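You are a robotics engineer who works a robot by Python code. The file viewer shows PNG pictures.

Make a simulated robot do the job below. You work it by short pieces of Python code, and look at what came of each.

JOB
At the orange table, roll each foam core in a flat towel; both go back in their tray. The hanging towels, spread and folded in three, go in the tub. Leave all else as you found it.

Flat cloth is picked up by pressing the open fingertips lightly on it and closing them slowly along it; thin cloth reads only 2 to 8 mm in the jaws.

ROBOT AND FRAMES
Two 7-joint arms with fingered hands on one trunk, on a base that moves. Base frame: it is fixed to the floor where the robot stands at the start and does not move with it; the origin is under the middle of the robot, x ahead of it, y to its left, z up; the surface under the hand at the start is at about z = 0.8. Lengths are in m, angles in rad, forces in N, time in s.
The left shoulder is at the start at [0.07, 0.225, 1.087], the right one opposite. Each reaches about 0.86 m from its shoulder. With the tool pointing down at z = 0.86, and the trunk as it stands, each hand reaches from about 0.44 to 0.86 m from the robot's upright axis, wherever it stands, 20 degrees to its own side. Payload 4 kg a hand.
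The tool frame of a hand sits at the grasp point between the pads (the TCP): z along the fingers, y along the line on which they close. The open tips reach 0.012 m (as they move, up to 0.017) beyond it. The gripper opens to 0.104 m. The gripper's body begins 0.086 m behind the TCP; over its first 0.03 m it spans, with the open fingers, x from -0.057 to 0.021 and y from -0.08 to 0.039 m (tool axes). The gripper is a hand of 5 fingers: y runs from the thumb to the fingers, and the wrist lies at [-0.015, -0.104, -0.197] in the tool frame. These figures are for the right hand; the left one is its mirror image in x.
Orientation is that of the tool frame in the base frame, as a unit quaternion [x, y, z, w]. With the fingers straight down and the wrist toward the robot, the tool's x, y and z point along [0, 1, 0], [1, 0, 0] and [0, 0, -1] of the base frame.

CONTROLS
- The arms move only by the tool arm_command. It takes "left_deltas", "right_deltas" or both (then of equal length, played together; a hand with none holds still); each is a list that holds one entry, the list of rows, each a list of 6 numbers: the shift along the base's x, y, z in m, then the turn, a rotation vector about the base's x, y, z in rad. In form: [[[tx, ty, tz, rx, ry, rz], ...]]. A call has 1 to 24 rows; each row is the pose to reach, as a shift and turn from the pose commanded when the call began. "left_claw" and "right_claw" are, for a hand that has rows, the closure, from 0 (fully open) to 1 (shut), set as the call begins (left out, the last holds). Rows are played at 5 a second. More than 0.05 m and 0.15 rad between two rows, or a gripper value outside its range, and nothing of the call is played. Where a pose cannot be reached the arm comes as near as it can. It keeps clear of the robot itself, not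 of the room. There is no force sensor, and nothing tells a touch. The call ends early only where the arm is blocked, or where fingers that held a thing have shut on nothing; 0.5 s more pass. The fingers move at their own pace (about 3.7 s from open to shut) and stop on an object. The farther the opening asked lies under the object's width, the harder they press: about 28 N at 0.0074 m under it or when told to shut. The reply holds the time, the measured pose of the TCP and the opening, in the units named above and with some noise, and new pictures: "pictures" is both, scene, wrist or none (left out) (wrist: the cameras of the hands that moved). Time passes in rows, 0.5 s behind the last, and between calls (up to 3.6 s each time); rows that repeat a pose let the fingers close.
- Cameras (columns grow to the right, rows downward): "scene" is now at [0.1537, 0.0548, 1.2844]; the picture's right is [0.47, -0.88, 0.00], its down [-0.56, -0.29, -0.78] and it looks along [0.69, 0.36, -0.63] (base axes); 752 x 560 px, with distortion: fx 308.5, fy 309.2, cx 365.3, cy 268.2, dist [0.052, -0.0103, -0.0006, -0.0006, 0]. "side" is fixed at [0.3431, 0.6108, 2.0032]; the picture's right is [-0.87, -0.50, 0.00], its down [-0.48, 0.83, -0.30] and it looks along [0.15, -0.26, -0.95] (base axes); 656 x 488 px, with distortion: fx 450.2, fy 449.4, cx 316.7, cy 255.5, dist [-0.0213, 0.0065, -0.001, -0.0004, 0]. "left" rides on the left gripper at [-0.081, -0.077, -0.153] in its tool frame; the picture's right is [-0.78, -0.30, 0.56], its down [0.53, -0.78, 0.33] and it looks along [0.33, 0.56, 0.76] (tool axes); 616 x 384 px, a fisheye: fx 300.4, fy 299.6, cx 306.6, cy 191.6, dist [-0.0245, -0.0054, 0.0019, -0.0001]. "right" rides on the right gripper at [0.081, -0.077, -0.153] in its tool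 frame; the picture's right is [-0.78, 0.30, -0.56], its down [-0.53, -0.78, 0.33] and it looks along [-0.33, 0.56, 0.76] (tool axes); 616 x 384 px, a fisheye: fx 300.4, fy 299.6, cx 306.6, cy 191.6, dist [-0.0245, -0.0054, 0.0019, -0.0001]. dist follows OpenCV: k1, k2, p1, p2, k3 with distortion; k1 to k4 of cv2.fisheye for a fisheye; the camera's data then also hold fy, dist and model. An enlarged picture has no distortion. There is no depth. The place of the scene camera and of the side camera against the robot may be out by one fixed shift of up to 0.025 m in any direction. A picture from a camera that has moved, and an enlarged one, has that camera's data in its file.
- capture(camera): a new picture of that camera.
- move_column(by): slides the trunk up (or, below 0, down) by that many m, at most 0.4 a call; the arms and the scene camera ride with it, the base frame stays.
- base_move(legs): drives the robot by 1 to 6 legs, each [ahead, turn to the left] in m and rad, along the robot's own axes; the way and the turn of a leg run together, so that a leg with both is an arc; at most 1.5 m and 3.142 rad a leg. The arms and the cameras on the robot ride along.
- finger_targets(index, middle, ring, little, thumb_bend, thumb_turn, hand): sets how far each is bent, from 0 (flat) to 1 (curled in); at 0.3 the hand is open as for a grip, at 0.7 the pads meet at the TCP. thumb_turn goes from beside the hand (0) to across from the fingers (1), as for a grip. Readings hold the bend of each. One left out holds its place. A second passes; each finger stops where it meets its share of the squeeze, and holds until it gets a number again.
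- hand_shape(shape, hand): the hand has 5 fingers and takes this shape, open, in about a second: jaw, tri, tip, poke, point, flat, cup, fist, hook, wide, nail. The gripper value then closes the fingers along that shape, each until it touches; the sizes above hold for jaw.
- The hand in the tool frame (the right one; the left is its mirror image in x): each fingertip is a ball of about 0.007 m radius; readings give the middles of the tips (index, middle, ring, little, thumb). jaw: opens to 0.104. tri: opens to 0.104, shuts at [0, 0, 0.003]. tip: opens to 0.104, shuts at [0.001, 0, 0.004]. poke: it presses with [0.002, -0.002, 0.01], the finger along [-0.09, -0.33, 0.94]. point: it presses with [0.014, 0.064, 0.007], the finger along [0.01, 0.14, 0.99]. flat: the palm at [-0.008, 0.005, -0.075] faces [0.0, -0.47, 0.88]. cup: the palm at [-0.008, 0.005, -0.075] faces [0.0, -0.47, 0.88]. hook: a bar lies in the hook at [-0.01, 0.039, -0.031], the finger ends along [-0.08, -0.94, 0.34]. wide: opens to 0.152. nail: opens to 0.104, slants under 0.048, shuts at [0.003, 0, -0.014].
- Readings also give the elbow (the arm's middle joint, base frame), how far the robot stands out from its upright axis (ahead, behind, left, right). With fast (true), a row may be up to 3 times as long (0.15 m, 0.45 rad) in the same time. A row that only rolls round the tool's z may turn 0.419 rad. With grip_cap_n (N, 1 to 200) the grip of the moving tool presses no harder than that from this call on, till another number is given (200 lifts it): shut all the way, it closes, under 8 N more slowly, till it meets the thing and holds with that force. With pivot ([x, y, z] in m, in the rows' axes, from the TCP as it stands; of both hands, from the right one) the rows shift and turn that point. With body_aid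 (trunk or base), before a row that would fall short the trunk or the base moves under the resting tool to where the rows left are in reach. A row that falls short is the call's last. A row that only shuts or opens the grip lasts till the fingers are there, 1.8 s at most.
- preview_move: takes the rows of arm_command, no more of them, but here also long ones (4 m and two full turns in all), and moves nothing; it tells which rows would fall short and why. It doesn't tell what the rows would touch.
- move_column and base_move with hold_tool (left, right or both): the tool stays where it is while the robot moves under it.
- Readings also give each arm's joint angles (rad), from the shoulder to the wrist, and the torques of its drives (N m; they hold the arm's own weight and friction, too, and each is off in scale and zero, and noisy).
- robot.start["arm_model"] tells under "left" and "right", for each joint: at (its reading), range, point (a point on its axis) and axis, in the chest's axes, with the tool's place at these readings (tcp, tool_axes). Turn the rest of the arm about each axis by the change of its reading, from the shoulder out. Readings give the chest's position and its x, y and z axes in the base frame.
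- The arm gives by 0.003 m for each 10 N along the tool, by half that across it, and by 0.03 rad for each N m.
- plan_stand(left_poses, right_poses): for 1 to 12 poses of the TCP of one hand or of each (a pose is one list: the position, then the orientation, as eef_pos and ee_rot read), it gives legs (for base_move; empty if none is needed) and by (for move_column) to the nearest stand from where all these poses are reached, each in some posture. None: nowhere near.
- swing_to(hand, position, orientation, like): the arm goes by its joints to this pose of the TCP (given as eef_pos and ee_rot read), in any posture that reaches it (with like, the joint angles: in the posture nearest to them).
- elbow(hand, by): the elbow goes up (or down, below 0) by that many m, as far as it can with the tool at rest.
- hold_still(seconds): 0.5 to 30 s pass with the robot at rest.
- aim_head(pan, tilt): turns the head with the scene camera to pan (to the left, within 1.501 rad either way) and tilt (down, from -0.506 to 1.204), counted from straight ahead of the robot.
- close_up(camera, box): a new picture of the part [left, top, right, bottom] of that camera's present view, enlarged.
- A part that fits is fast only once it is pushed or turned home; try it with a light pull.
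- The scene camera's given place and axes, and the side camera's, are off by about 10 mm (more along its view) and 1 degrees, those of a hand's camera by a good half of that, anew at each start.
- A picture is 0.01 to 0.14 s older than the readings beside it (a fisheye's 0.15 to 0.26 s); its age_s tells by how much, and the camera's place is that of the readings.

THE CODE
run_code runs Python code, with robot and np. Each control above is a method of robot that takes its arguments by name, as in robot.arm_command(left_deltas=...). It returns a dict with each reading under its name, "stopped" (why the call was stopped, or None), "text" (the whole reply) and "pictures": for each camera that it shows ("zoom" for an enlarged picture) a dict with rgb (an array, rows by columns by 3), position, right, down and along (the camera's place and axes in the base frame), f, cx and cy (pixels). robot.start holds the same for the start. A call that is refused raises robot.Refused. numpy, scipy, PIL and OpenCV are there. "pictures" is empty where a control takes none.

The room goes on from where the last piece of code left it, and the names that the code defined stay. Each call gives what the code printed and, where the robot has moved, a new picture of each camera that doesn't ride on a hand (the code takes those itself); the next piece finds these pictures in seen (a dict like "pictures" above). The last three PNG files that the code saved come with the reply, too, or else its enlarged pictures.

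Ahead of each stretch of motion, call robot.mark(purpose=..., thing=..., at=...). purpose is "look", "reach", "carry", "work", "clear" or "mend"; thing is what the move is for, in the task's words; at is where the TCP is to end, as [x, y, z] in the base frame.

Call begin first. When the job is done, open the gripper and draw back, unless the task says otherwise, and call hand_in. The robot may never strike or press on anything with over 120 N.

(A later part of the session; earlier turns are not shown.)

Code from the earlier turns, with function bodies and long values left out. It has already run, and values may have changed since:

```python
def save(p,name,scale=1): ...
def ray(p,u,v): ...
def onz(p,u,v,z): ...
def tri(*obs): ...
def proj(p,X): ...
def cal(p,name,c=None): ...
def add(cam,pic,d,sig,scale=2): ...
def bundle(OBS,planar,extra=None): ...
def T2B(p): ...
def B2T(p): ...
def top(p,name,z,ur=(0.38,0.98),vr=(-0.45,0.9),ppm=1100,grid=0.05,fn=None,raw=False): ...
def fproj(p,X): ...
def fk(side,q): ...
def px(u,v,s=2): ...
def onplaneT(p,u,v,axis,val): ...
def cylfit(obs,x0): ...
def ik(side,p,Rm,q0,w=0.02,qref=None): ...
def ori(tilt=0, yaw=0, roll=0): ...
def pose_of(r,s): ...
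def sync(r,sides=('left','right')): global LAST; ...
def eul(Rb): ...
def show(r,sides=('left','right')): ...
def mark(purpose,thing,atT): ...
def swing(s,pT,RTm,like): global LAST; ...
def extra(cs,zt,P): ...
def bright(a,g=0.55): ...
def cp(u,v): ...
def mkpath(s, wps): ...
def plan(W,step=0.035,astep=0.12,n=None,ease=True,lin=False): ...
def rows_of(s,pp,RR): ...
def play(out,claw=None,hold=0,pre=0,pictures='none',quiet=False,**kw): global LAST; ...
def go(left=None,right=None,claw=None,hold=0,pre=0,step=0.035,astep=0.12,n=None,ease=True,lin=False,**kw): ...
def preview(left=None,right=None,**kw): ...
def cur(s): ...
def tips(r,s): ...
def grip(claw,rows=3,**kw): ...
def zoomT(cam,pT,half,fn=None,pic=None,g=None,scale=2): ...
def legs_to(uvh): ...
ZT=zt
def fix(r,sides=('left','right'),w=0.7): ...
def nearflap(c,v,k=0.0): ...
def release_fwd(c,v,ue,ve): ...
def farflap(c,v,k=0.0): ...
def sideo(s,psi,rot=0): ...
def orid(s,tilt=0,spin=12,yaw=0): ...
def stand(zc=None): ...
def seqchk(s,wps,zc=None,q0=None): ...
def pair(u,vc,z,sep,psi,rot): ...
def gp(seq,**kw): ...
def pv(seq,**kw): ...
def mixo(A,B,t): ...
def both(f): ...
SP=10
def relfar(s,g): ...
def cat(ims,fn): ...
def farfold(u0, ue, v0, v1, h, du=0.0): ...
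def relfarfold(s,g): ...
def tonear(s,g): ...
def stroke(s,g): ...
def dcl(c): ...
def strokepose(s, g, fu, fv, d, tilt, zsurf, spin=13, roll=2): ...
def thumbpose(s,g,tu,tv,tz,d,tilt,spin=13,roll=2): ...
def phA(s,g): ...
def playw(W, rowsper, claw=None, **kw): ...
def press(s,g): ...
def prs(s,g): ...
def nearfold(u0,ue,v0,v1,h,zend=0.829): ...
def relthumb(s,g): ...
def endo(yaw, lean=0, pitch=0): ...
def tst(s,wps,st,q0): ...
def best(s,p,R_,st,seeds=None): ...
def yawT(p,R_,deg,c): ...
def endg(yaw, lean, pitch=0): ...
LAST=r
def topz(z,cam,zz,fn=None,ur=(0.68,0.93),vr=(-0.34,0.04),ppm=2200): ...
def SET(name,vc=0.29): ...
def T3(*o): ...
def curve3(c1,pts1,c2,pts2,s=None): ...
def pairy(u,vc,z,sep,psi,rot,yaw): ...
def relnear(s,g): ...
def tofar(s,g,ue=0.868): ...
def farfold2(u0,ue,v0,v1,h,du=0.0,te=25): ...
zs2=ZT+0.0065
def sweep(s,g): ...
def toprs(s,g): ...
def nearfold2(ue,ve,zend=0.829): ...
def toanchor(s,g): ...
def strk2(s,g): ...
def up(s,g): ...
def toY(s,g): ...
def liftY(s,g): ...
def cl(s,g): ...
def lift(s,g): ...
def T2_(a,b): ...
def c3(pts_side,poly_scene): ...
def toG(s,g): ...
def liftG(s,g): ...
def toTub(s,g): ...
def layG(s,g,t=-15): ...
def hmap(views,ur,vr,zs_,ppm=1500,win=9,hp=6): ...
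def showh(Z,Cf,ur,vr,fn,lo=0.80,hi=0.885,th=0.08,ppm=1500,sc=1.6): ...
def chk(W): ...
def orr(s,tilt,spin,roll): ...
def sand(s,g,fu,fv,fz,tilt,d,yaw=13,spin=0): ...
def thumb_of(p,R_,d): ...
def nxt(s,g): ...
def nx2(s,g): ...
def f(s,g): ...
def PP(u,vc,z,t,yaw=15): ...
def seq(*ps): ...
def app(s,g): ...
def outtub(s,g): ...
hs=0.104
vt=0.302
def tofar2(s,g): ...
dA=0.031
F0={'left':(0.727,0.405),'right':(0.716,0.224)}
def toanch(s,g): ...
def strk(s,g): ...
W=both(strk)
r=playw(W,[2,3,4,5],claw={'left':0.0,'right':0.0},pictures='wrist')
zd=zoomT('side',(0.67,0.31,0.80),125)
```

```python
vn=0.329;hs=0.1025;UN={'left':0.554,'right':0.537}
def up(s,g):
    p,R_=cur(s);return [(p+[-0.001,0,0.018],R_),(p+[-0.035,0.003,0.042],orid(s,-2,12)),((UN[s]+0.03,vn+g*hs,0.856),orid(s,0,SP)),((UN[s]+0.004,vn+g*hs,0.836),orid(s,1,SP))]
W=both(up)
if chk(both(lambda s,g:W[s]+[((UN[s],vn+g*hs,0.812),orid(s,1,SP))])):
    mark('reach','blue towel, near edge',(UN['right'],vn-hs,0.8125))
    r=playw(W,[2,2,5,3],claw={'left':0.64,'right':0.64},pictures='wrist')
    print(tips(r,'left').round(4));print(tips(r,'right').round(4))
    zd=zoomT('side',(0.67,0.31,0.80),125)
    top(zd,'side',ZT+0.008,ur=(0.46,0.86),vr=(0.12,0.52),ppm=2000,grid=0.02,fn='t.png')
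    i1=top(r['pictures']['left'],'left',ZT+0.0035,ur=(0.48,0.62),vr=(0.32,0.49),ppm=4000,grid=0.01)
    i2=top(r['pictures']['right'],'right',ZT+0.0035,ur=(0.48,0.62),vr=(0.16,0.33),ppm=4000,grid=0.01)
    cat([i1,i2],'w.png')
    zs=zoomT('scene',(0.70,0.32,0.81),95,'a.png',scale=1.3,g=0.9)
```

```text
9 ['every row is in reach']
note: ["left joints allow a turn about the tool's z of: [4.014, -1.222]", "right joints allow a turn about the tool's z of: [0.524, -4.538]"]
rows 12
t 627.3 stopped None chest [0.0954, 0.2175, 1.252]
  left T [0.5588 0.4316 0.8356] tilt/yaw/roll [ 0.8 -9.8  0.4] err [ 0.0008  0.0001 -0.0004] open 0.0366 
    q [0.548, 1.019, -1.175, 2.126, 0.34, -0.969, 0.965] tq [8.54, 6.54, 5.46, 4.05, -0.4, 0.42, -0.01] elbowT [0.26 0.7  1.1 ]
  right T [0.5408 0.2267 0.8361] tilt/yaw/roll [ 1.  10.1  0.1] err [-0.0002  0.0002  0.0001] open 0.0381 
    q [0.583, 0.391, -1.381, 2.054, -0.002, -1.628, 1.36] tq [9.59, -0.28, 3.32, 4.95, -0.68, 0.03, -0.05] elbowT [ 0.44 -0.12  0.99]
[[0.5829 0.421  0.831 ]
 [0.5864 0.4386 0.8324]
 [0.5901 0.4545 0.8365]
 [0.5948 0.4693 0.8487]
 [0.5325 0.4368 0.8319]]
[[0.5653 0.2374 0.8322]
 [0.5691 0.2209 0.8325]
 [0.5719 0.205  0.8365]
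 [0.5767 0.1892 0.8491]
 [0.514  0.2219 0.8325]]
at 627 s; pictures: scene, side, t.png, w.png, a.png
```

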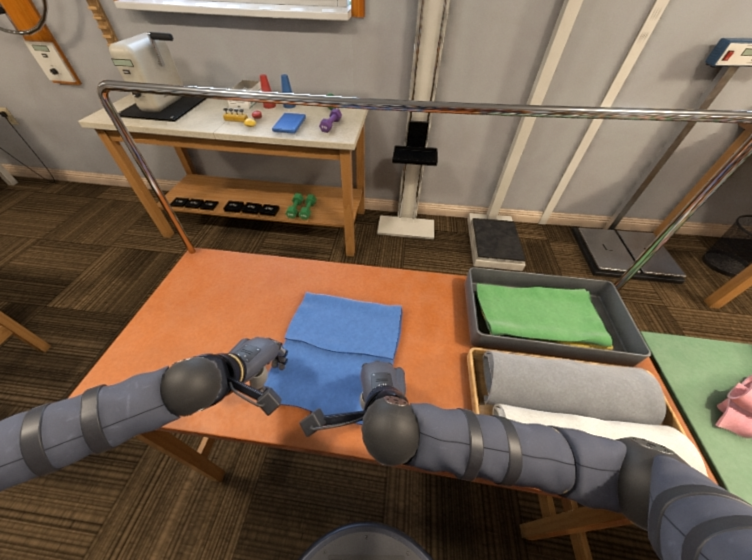

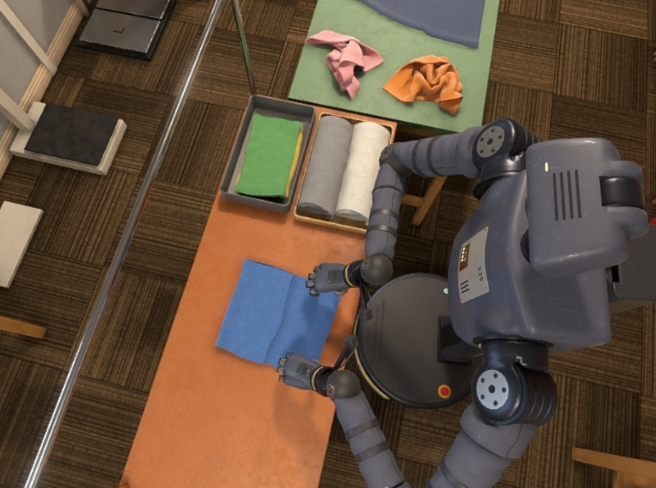

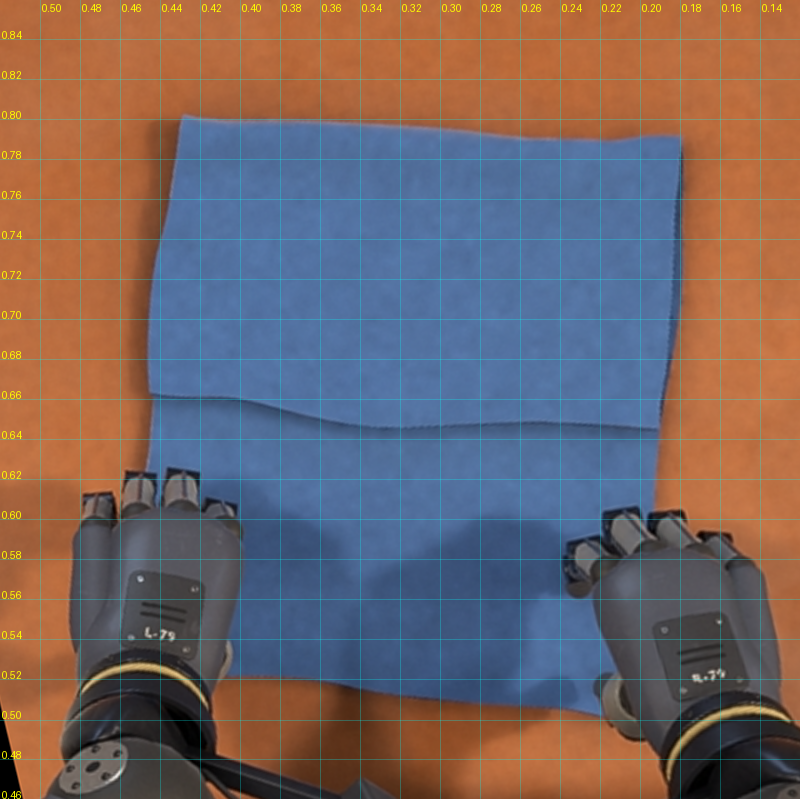

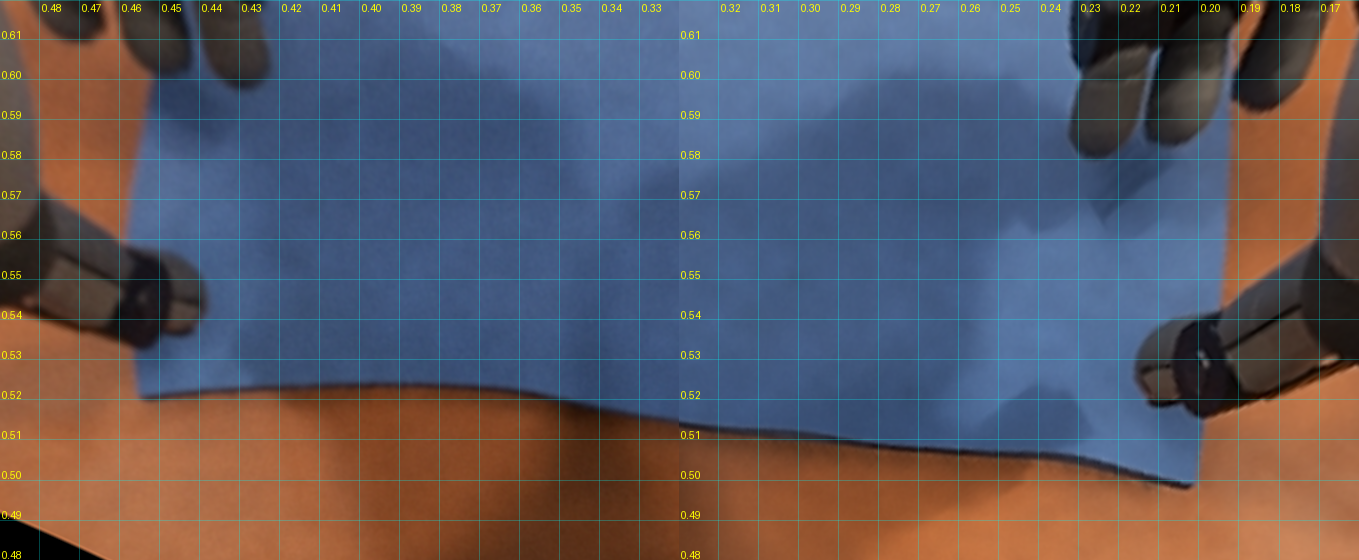

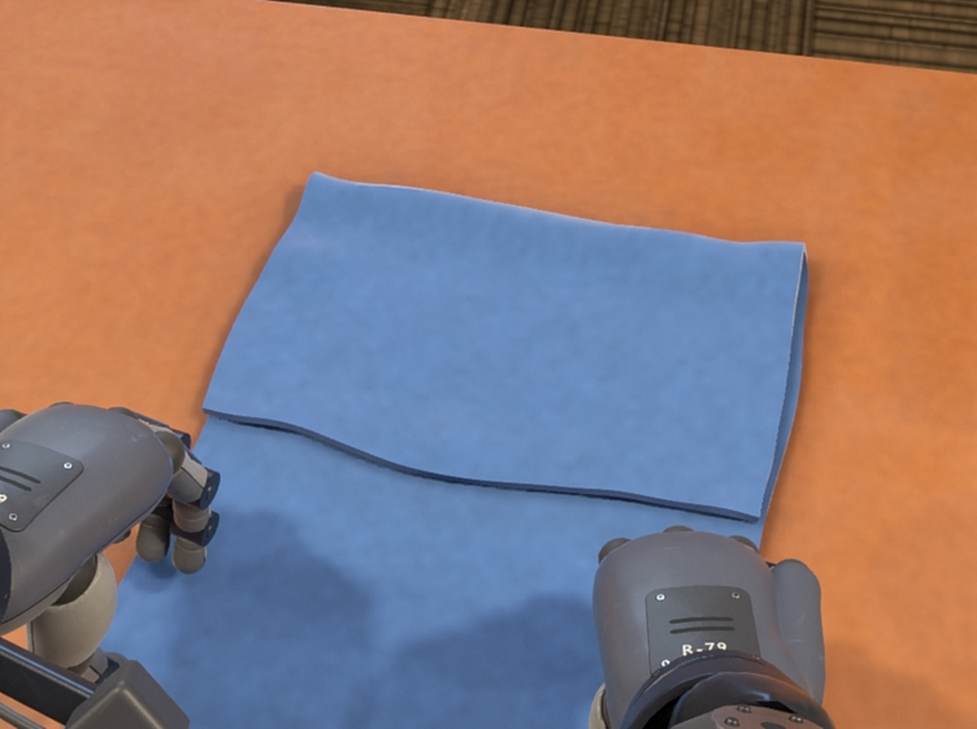

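```python
fix(LAST)
vn=0.3278;hs=0.102;UN={'left':0.5555,'right':0.5378}
r=go(**both(lambda s,g:[((UN[s],vn+g*hs,ZT+0.012),orid(s,0.7,SP))]),n=3,ease=False)
print(tips(r,'left').round(4));print(tips(r,'right').round(4))
if not r['stopped']:
    r=go(**both(lambda s,g:[((UN[s]+0.012,vn+g*(hs-0.0005),ZT+0.012),orid(s,0.7,SP))]),claw={'left':1,'right':1},n=7,hold=1,ease=False,lin=True,grip_cap_n=12)
    print(r['left_bend'],r['right_bend'])
    zl=zoomT('left',(UN['left']+0.012,vn+hs,0.815),70,'a.png',scale=1,g=1.0)
    zr=zoomT('right',(UN['right']+0.012,vn-hs,0.815),70,'b.png',scale=1,g=1.0)
    zd=zoomT('side',(0.67,0.31,0.80),125)
    top(zd,'side',ZT+0.008,ur=(0.46,0.86),vr=(0.12,0.52),ppm=2000,grid=0.02,fn='t.png')
```

```text
note: ["left joints allow a turn about the tool's z of: [4.014, -1.396]", "right joints allow a turn about the tool's z of: [0.698, -4.538]"]
rows 3
t 628.3 stopped None chest [0.0947, 0.217, 1.2522]
  left T [0.5563 0.4299 0.8147] tilt/yaw/roll [ 1.  -9.8  0.4] err [0.0008 0.0001 0.0023] open 0.0366 
    q [0.506, 0.995, -1.182, 2.08, 0.283, -0.932, 0.981] tq [6.44, 6.38, 3.6, 3.18, -0.16, 0.24, -0.02] elbowT [0.26 0.69 1.08]
  right T [0.5382 0.2255 0.8143] tilt/yaw/roll [ 0.6 10.1 -0. ] err [ 0.0004 -0.0003  0.0019] open 0.0384 
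    q [0.553, 0.394, -1.395, 2.005, -0.03, -1.573, 1.372] tq [7.04, -0.18, 1.96, 4.66, -0.3, -0.08, 0.03] elbowT [ 0.43 -0.12  0.99]
[[0.5804 0.4194 0.8102]
 [0.5838 0.4369 0.8115]
 [0.5875 0.4528 0.8157]
 [0.5922 0.4676 0.8278]
 [0.5299 0.4352 0.8109]]
[[0.5626 0.2362 0.8102]
 [0.5664 0.2197 0.8105]
 [0.5693 0.2038 0.8146]
 [0.5742 0.188  0.8272]
 [0.5121 0.2208 0.8103]]
note: ["left joints allow a turn about the tool's z of: [3.84, -1.92]", "right joints allow a turn about the tool's z of: [0.698, -4.538]"]
rows 8
t 630.3 stopped None chest [0.0939, 0.2168, 1.2511]
  left T [0.5672 0.429  0.8155] tilt/yaw/roll [ 0.9 -9.8  0.4] err [-0.0003 -0.0003  0.0031] open 0.0 
    q [0.532, 0.972, -1.178, 2.051, 0.316, -0.935, 0.955] tq [7.62, 6.64, 4.0, 2.32, -0.42, 0.16, -0.08] elbowT [0.27 0.69 1.08]
  right T [0.5493 0.2264 0.8152] tilt/yaw/roll [ 0.7 10.1  0.2] err [-0.0005  0.0001  0.0028] open 0.0 
    q [0.579, 0.396, -1.388, 1.986, 0.0, -1.553, 1.368] tq [7.31, 0.35, 1.95, 3.75, 0.02, -0.28, -0.11] elbowT [ 0.44 -0.12  0.99]
[0.69, 0.71, 0.72, 0.72, 0.7, 1.0] [0.7, 0.71, 0.72, 0.72, 0.69, 1.0]
at 631 s; pictures: scene, side, a.png, b.png, t.png
```

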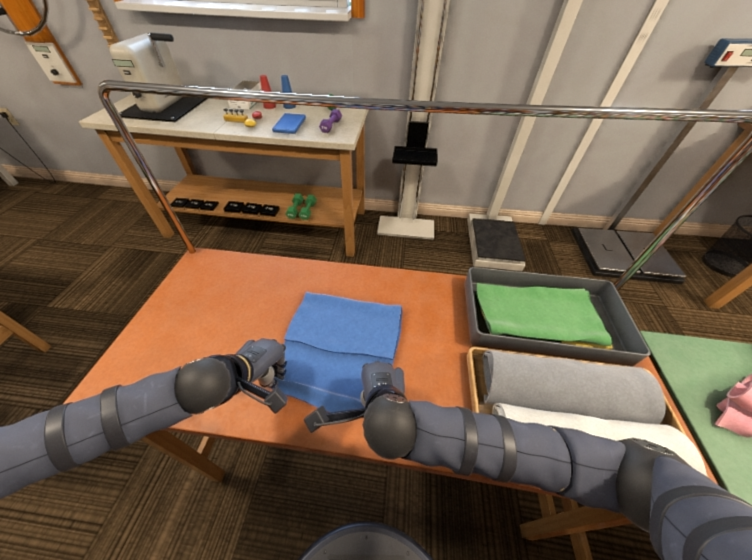

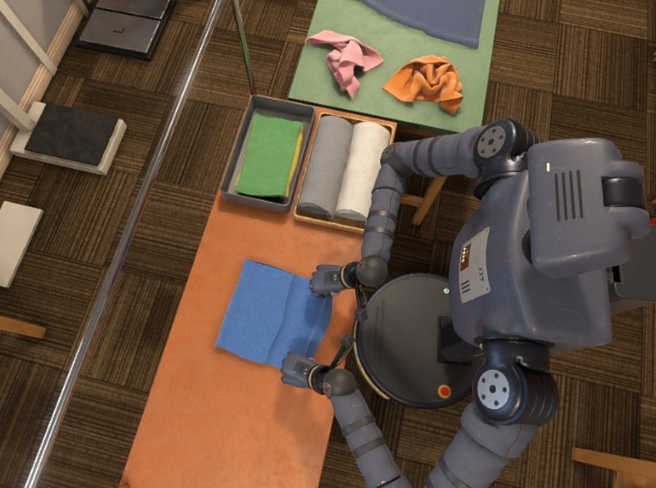

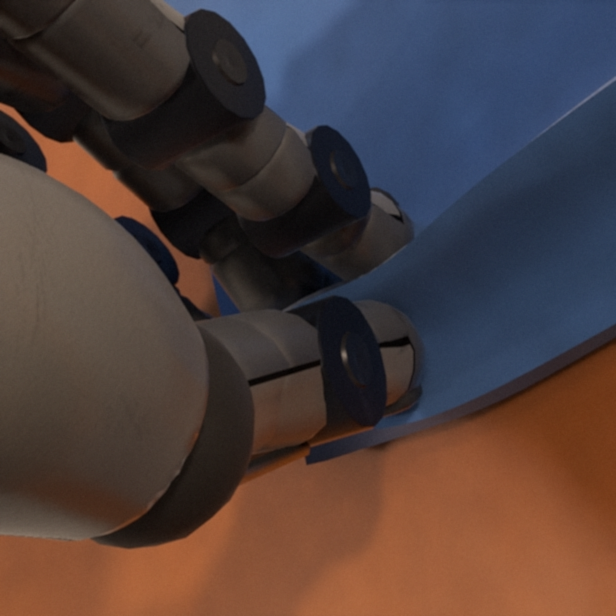

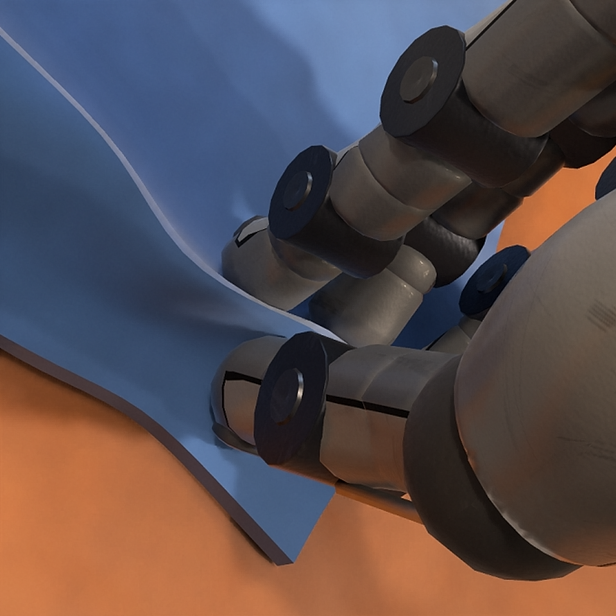

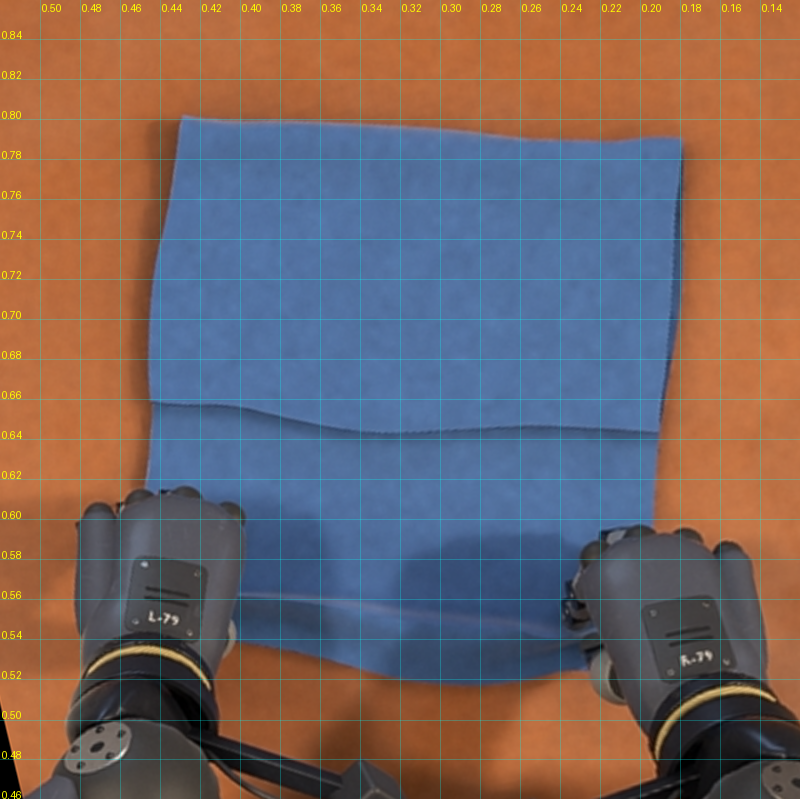

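```python
ue={'left':0.721,'right':0.718};ve={'left':0.4135,'right':0.2105}
mark('work','blue towel, fold the near third over',(ue['right'],ve['right'],0.829))
r=go(**both(lambda s,g:[((cur(s)[0][0]+0.006,cur(s)[0][1]-0.001,0.842),orid(s,0,SP))]),n=3,ease=False,pictures='wrist')
print(r['left_bend'],r['right_bend'])
save(bright(r['pictures']['left']['rgb'],1.0),'a.png',1.5);save(bright(r['pictures']['right']['rgb'],1.0),'b.png',1.5)
```

```text
note: ["left joints allow a turn about the tool's z of: [3.84, -1.222]", "right joints allow a turn about the tool's z of: [0.524, -4.538]"]
rows 3
t 631.8 stopped None chest [0.0954, 0.2176, 1.251]
  left T [0.5737 0.4285 0.8425] tilt/yaw/roll [-0.1 -9.8 -0.1] err [0.0002 0.0002 0.0005] open 0.0 
    q [0.588, 0.988, -1.157, 2.094, 0.417, -0.995, 0.916] tq [9.97, 5.68, 5.76, 3.98, -0.5, 0.28, -0.03] elbowT [0.27 0.69 1.09]
  right T [0.5557 0.2249 0.8425] tilt/yaw/roll [-0.1 10.1  0.1] err [-0.0001 -0.0004  0.0005] open 0.0 
    q [0.611, 0.394, -1.342, 2.04, 0.061, -1.62, 1.33] tq [9.53, -0.32, 3.43, 4.7, -0.68, -0.15, -0.07] elbowT [ 0.45 -0.12  1.  ]
[0.69, 0.7, 0.72, 0.72, 0.7, 1.0] [0.69, 0.7, 0.72, 0.72, 0.7, 1.0]
at 632 s; pictures: scene, side, a.png, b.png
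```

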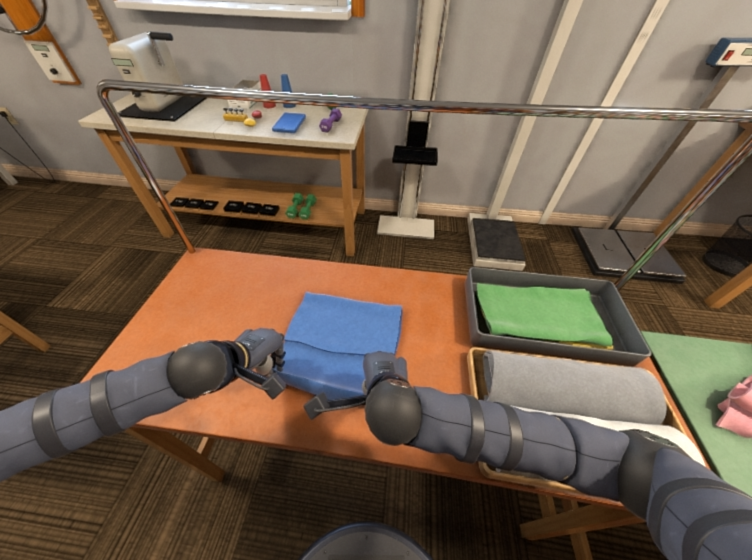

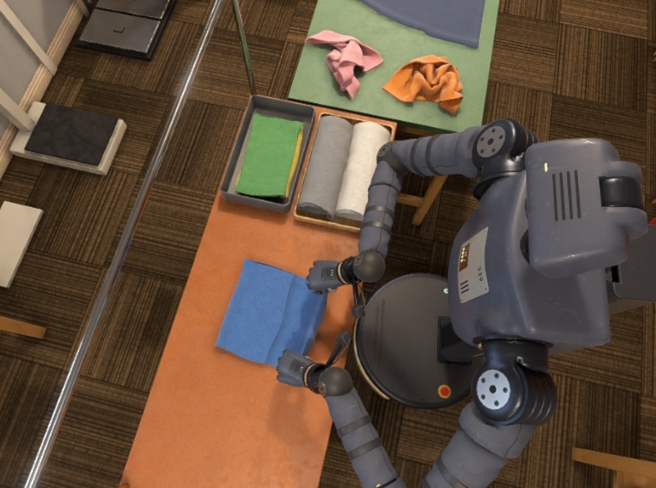

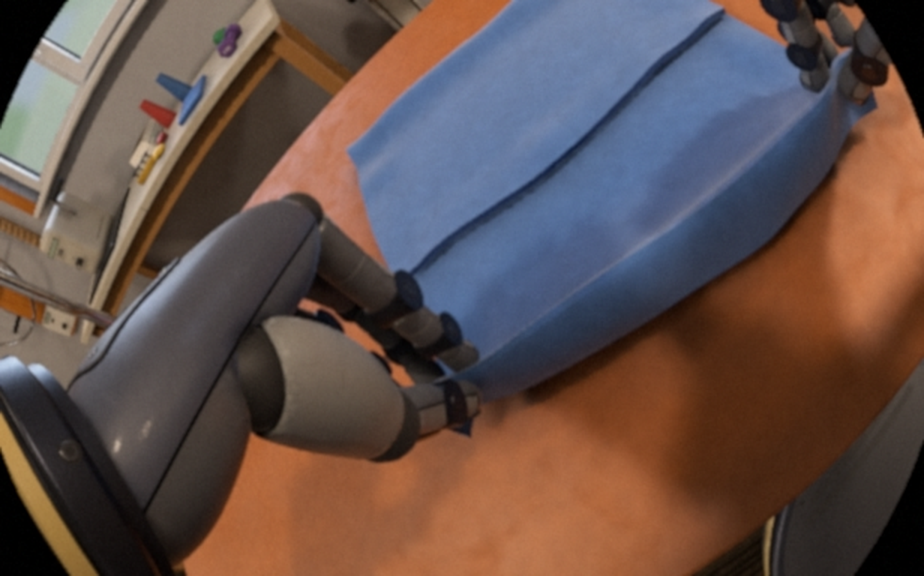

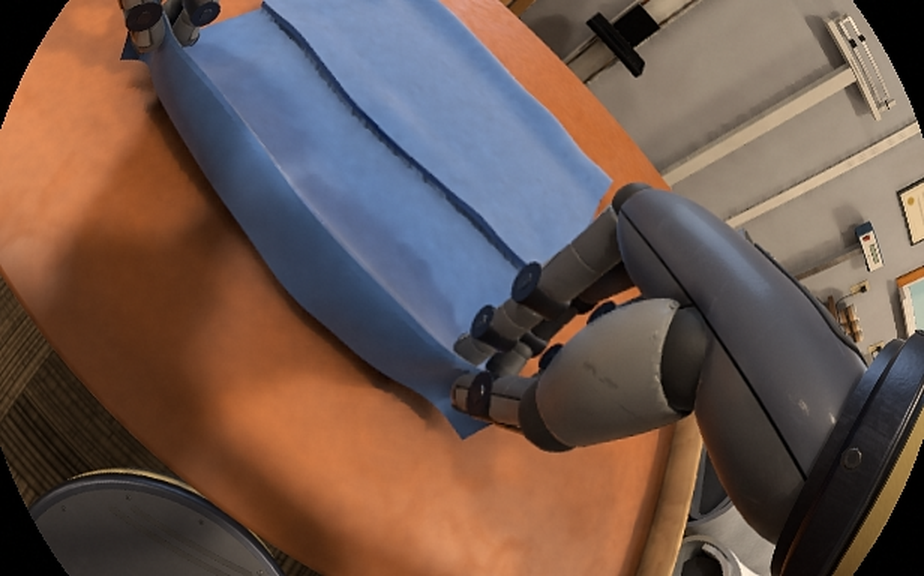

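```python
def nf(s,g):
    u0,v0=cur(s)[0][:2];d=ue[s]-u0
    P=[(u0+0.12*d,0.866,0,0.1),(u0+0.42*d,0.890,-4,0.45),(u0+0.80*d,0.875,-4,0.85),(ue[s]-0.003,0.846,-1,1),(ue[s],0.830,0,1)]
    return [((u,v0+(ve[s]-v0)*k_,z),orid(s,t,SP)) for u,z,t,k_ in P]
W=both(nf)
if chk(W):
    r=go(**W,step=0.022,astep=0.09,pictures='wrist')
    zd=zoomT('side',(0.70,0.31,0.80),100)
    top(zd,'side',ZT+0.010,ur=(0.56,0.86),vr=(0.12,0.52),ppm=2000,grid=0.02,fn='t.png')
    save(bright(r['pictures']['left']['rgb'],1.0),'a.png',1.5);save(bright(r['pictures']['right']['rgb'],1.0),'b.png',1.5)
```

```text
8 ['every row is in reach']
note: ["left joints allow a turn about the tool's z of: [1.92, -2.443]", "right joints allow a turn about the tool's z of: [1.745, -2.443]"]
rows 12
t 635.0 stopped None chest [0.0953, 0.2174, 1.251]
  left T [0.7212 0.4137 0.8307] tilt/yaw/roll [ -0.2 -10.    0.2] err [0.0002 0.0002 0.0007] open 0.0 
    q [0.815, 0.651, -1.155, 1.553, 0.623, -0.929, 0.637] tq [13.96, 3.66, 6.0, 3.69, -0.28, 0.37, -0.01] elbowT [0.37 0.62 1.07]
  right T [0.7177 0.2107 0.8308] tilt/yaw/roll [-0.3 10.1  0.3] err [-0.0003  0.0002  0.0008] open 0.0 
    q [0.768, 0.37, -1.175, 1.585, 0.284, -1.271, 1.079] tq [13.13, 0.91, 4.38, 4.37, -0.54, 0.06, -0.02] elbowT [ 0.49 -0.1   1.03]
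at 635 s; pictures: scene, side, t.png, a.png, b.png
```

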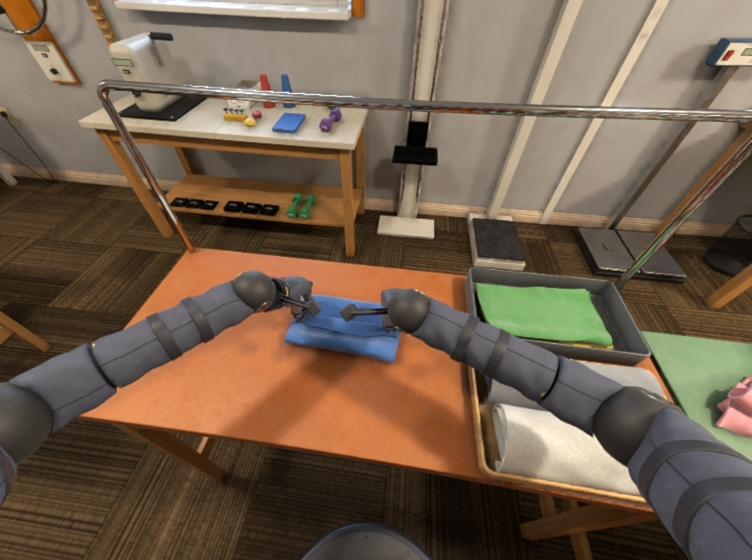

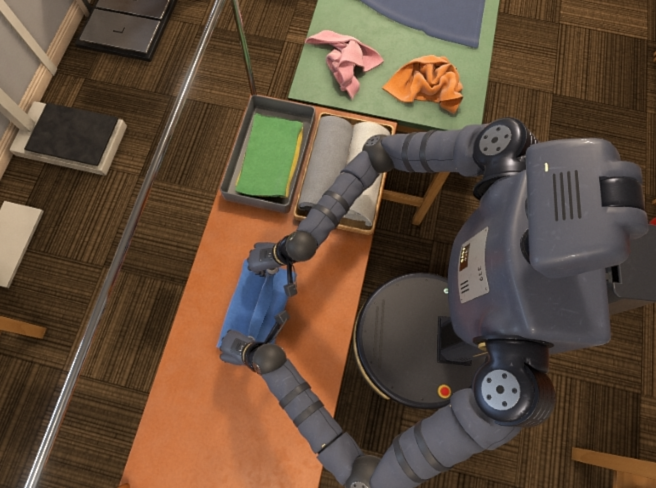

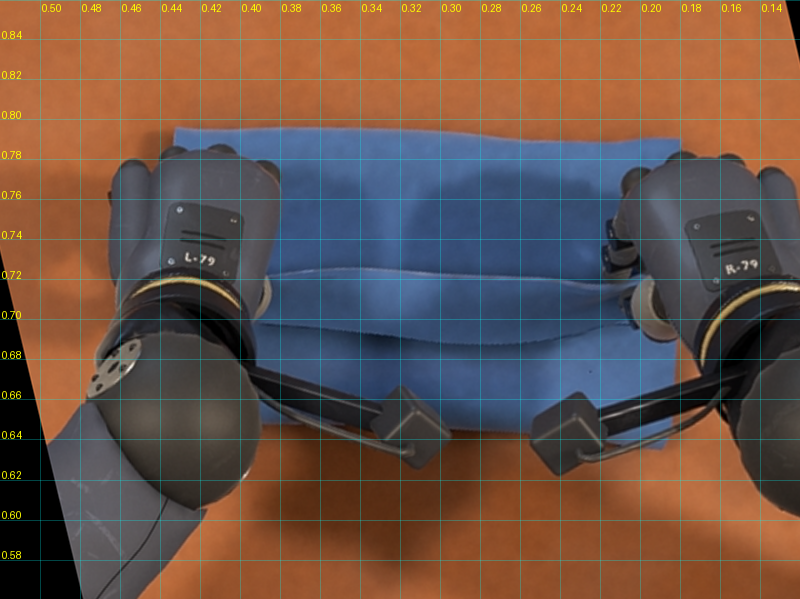

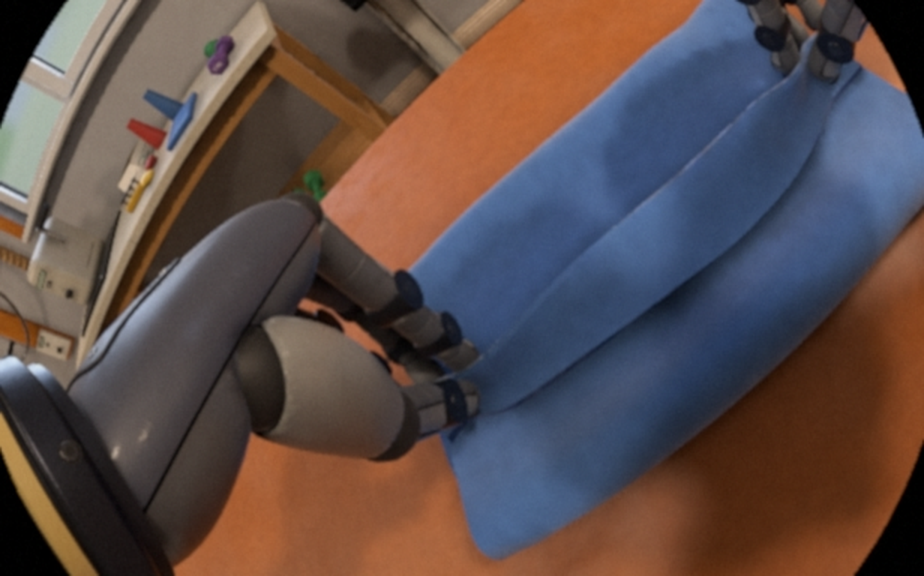

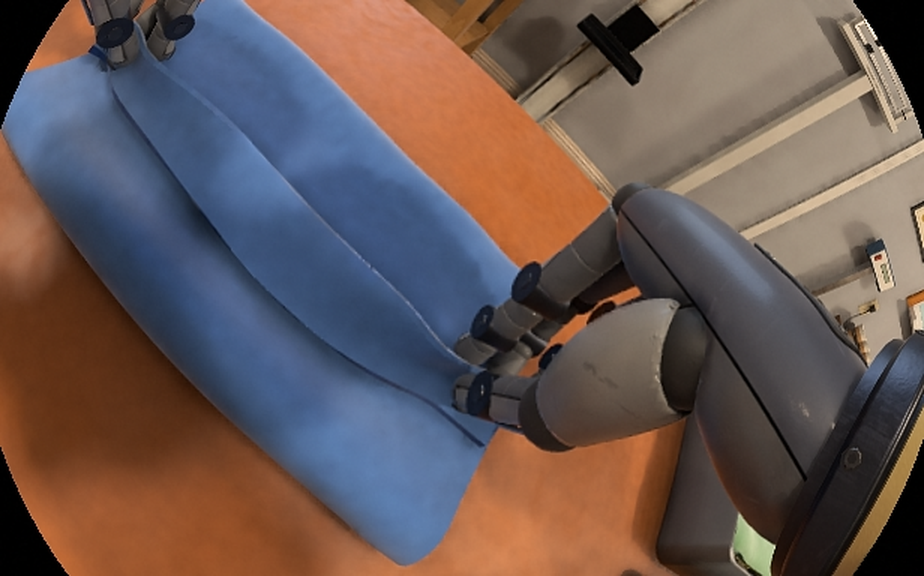

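```python
TA={'left':(0.665,0.414),'right':(0.657,0.217)};dA=0.033
def toanchor(s,g):
    p,R_=cur(s)
    a0=(p+[0.002,0,0.001],R_);a=(p+[0.002,0,0.026],orid(s,2,SP))
    b=thumbpose(s,g,TA[s][0]+0.008,TA[s][1],0.850,dA,6,spin=10)
    c=thumbpose(s,g,*TA[s],0.838,dA,7,spin=10)
    return [a0,a,b,c]
W=both(toanchor)
if chk(W):
    mark('work','blue towel, smooth the near flap',thumbpose('right',-1,*TA['right'],0.814,dA,7,spin=10)[0])
    r=playw(W,[3,2,3,1],claw={'left':0.82,'right':0.82},pictures='wrist')
    print(tips(r,'left').round(4));print(tips(r,'right').round(4))
    i1=top(r['pictures']['left'],'left',ZT+0.014,ur=(0.62,0.78),vr=(0.30,0.47),ppm=3500,grid=0.01)
    i2=top(r['pictures']['right'],'right',ZT+0.014,ur=(0.62,0.78),vr=(0.16,0.33),ppm=3500,grid=0.01)
    cat([i1,i2],'w.png')
    save(bright(r['pictures']['left']['rgb'],1.0),'a.png',1.5);save(bright(r['pictures']['right']['rgb'],1.0),'b.png',1.5)
```

```text
5 ['every row is in reach']
note: ["left joints allow a turn about the tool's z of: [3.491, -1.745]", "right joints allow a turn about the tool's z of: [1.222, -4.014]"]
rows 9
t 637.9 stopped None chest [0.0952, 0.2175, 1.2511]
  left T [0.6803 0.4116 0.8432] tilt/yaw/roll [  7.4 -10.   -0.5] err [-0.0004  0.0003  0.0004] open 0.0195 
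    q [0.688, 0.784, -1.127, 1.796, 0.414, -0.871, 0.822] tq [13.03, 3.82, 6.06, 3.8, -0.36, 0.56, -0.03] elbowT [0.33 0.65 1.07]
  right T [0.6723 0.2193 0.8427] tilt/yaw/roll [7.3 9.9 0.9] err [-0.0005 -0.0004 -0.0001] open 0.0186 
    q [0.682, 0.41, -1.234, 1.798, 0.059, -1.342, 1.23] tq [12.29, -0.39, 4.53, 4.47, -0.68, 0.08, -0.09] elbowT [ 0.46 -0.12  1.01]
[[0.6953 0.4024 0.8413]
 [0.6989 0.4189 0.841 ]
 [0.7018 0.4362 0.8436]
 [0.7034 0.4499 0.8583]
 [0.6632 0.4153 0.8376]]
[[0.6873 0.2278 0.8399]
 [0.6899 0.2112 0.8411]
 [0.6935 0.1943 0.8451]
 [0.6974 0.1801 0.857 ]
 [0.6565 0.2169 0.8371]]
at 638 s; pictures: scene, side, w.png, a.png, b.png
```

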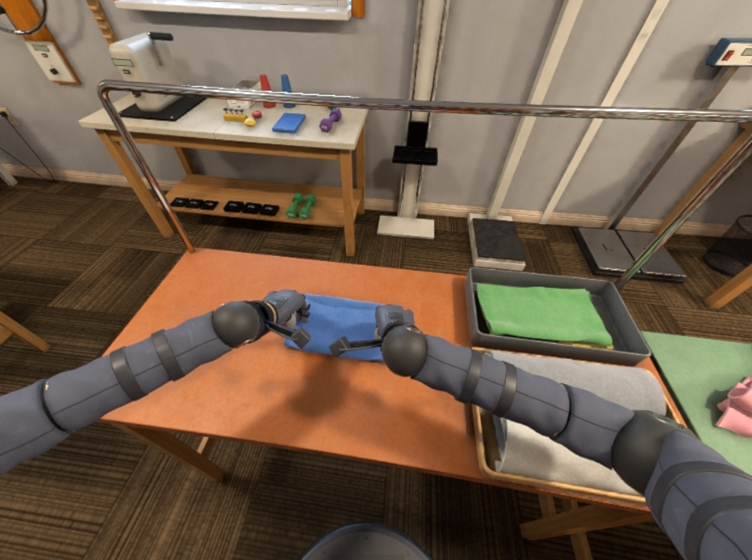

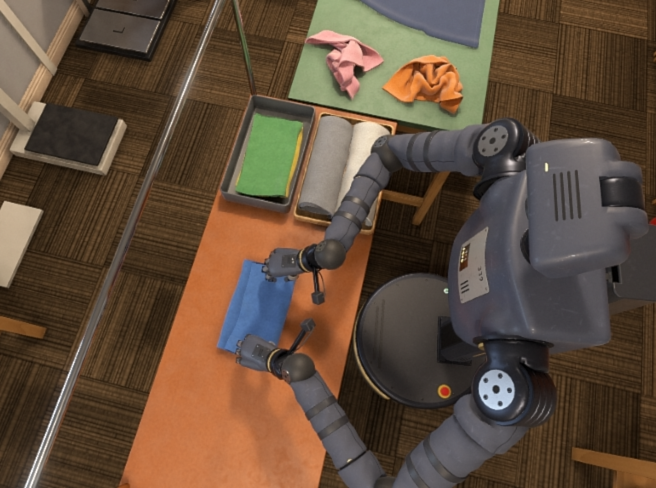

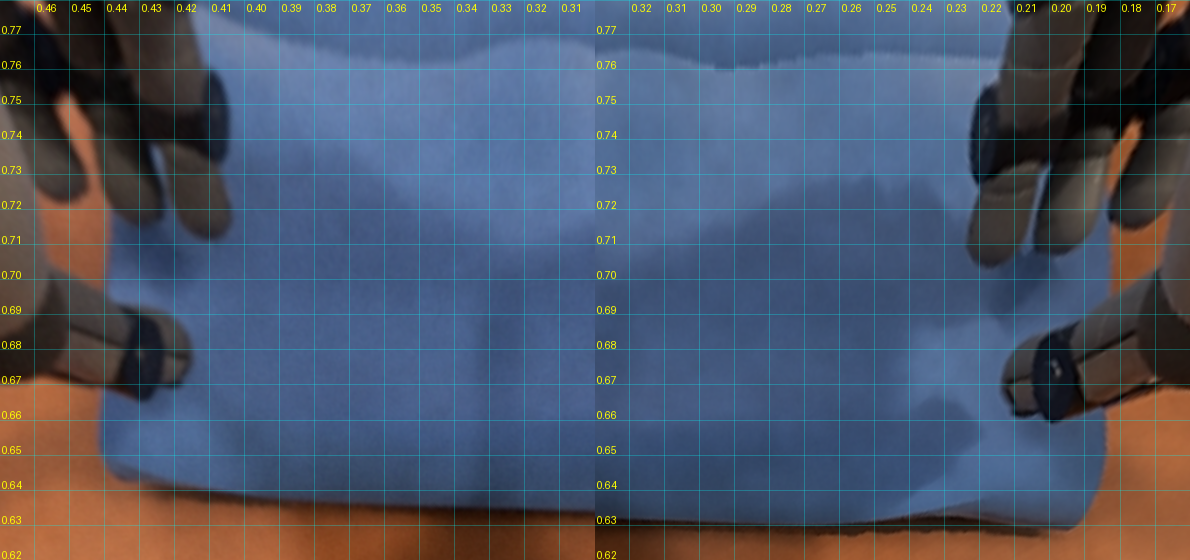

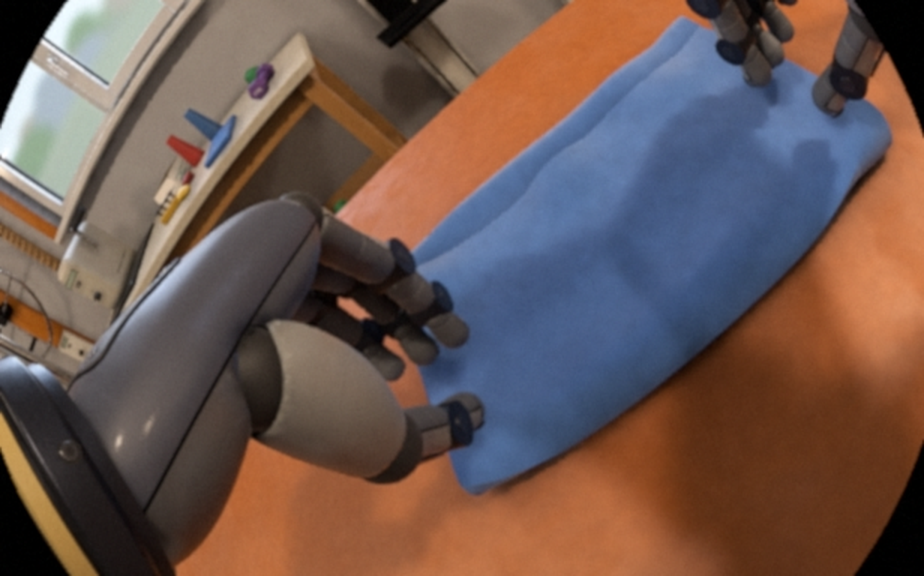

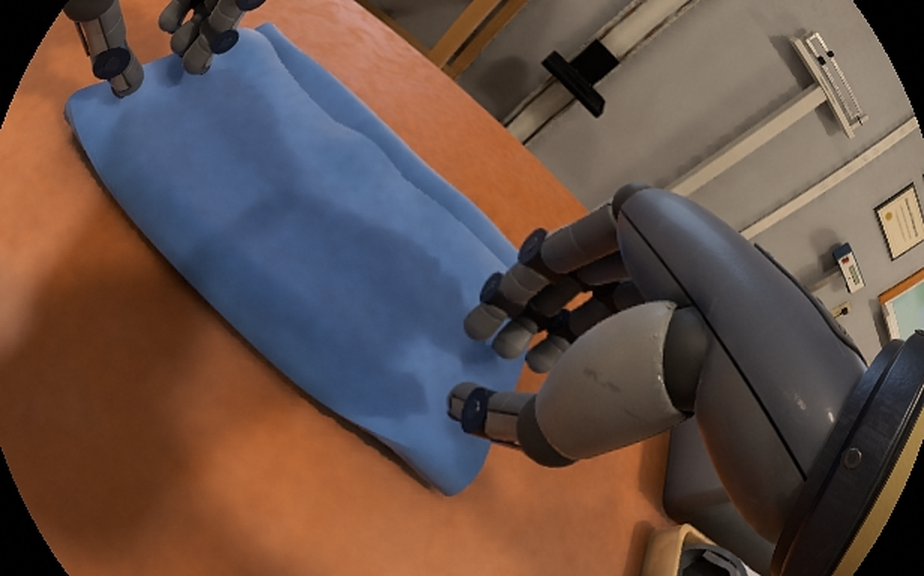

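```python
zd=zoomT('side',(0.72,0.31,0.81),75,'a.png',scale=1.5,g=0.9)
zs=zoomT('scene',(0.72,0.31,0.81),80,'b.png',scale=1.4,g=0.9)
top(zd,'side',ZT+0.014,ur=(0.60,0.83),vr=(0.15,0.49),ppm=2400,grid=0.02,fn='t.png')
```

```text
at 638 s; pictures: a.png, b.png, t.png
```

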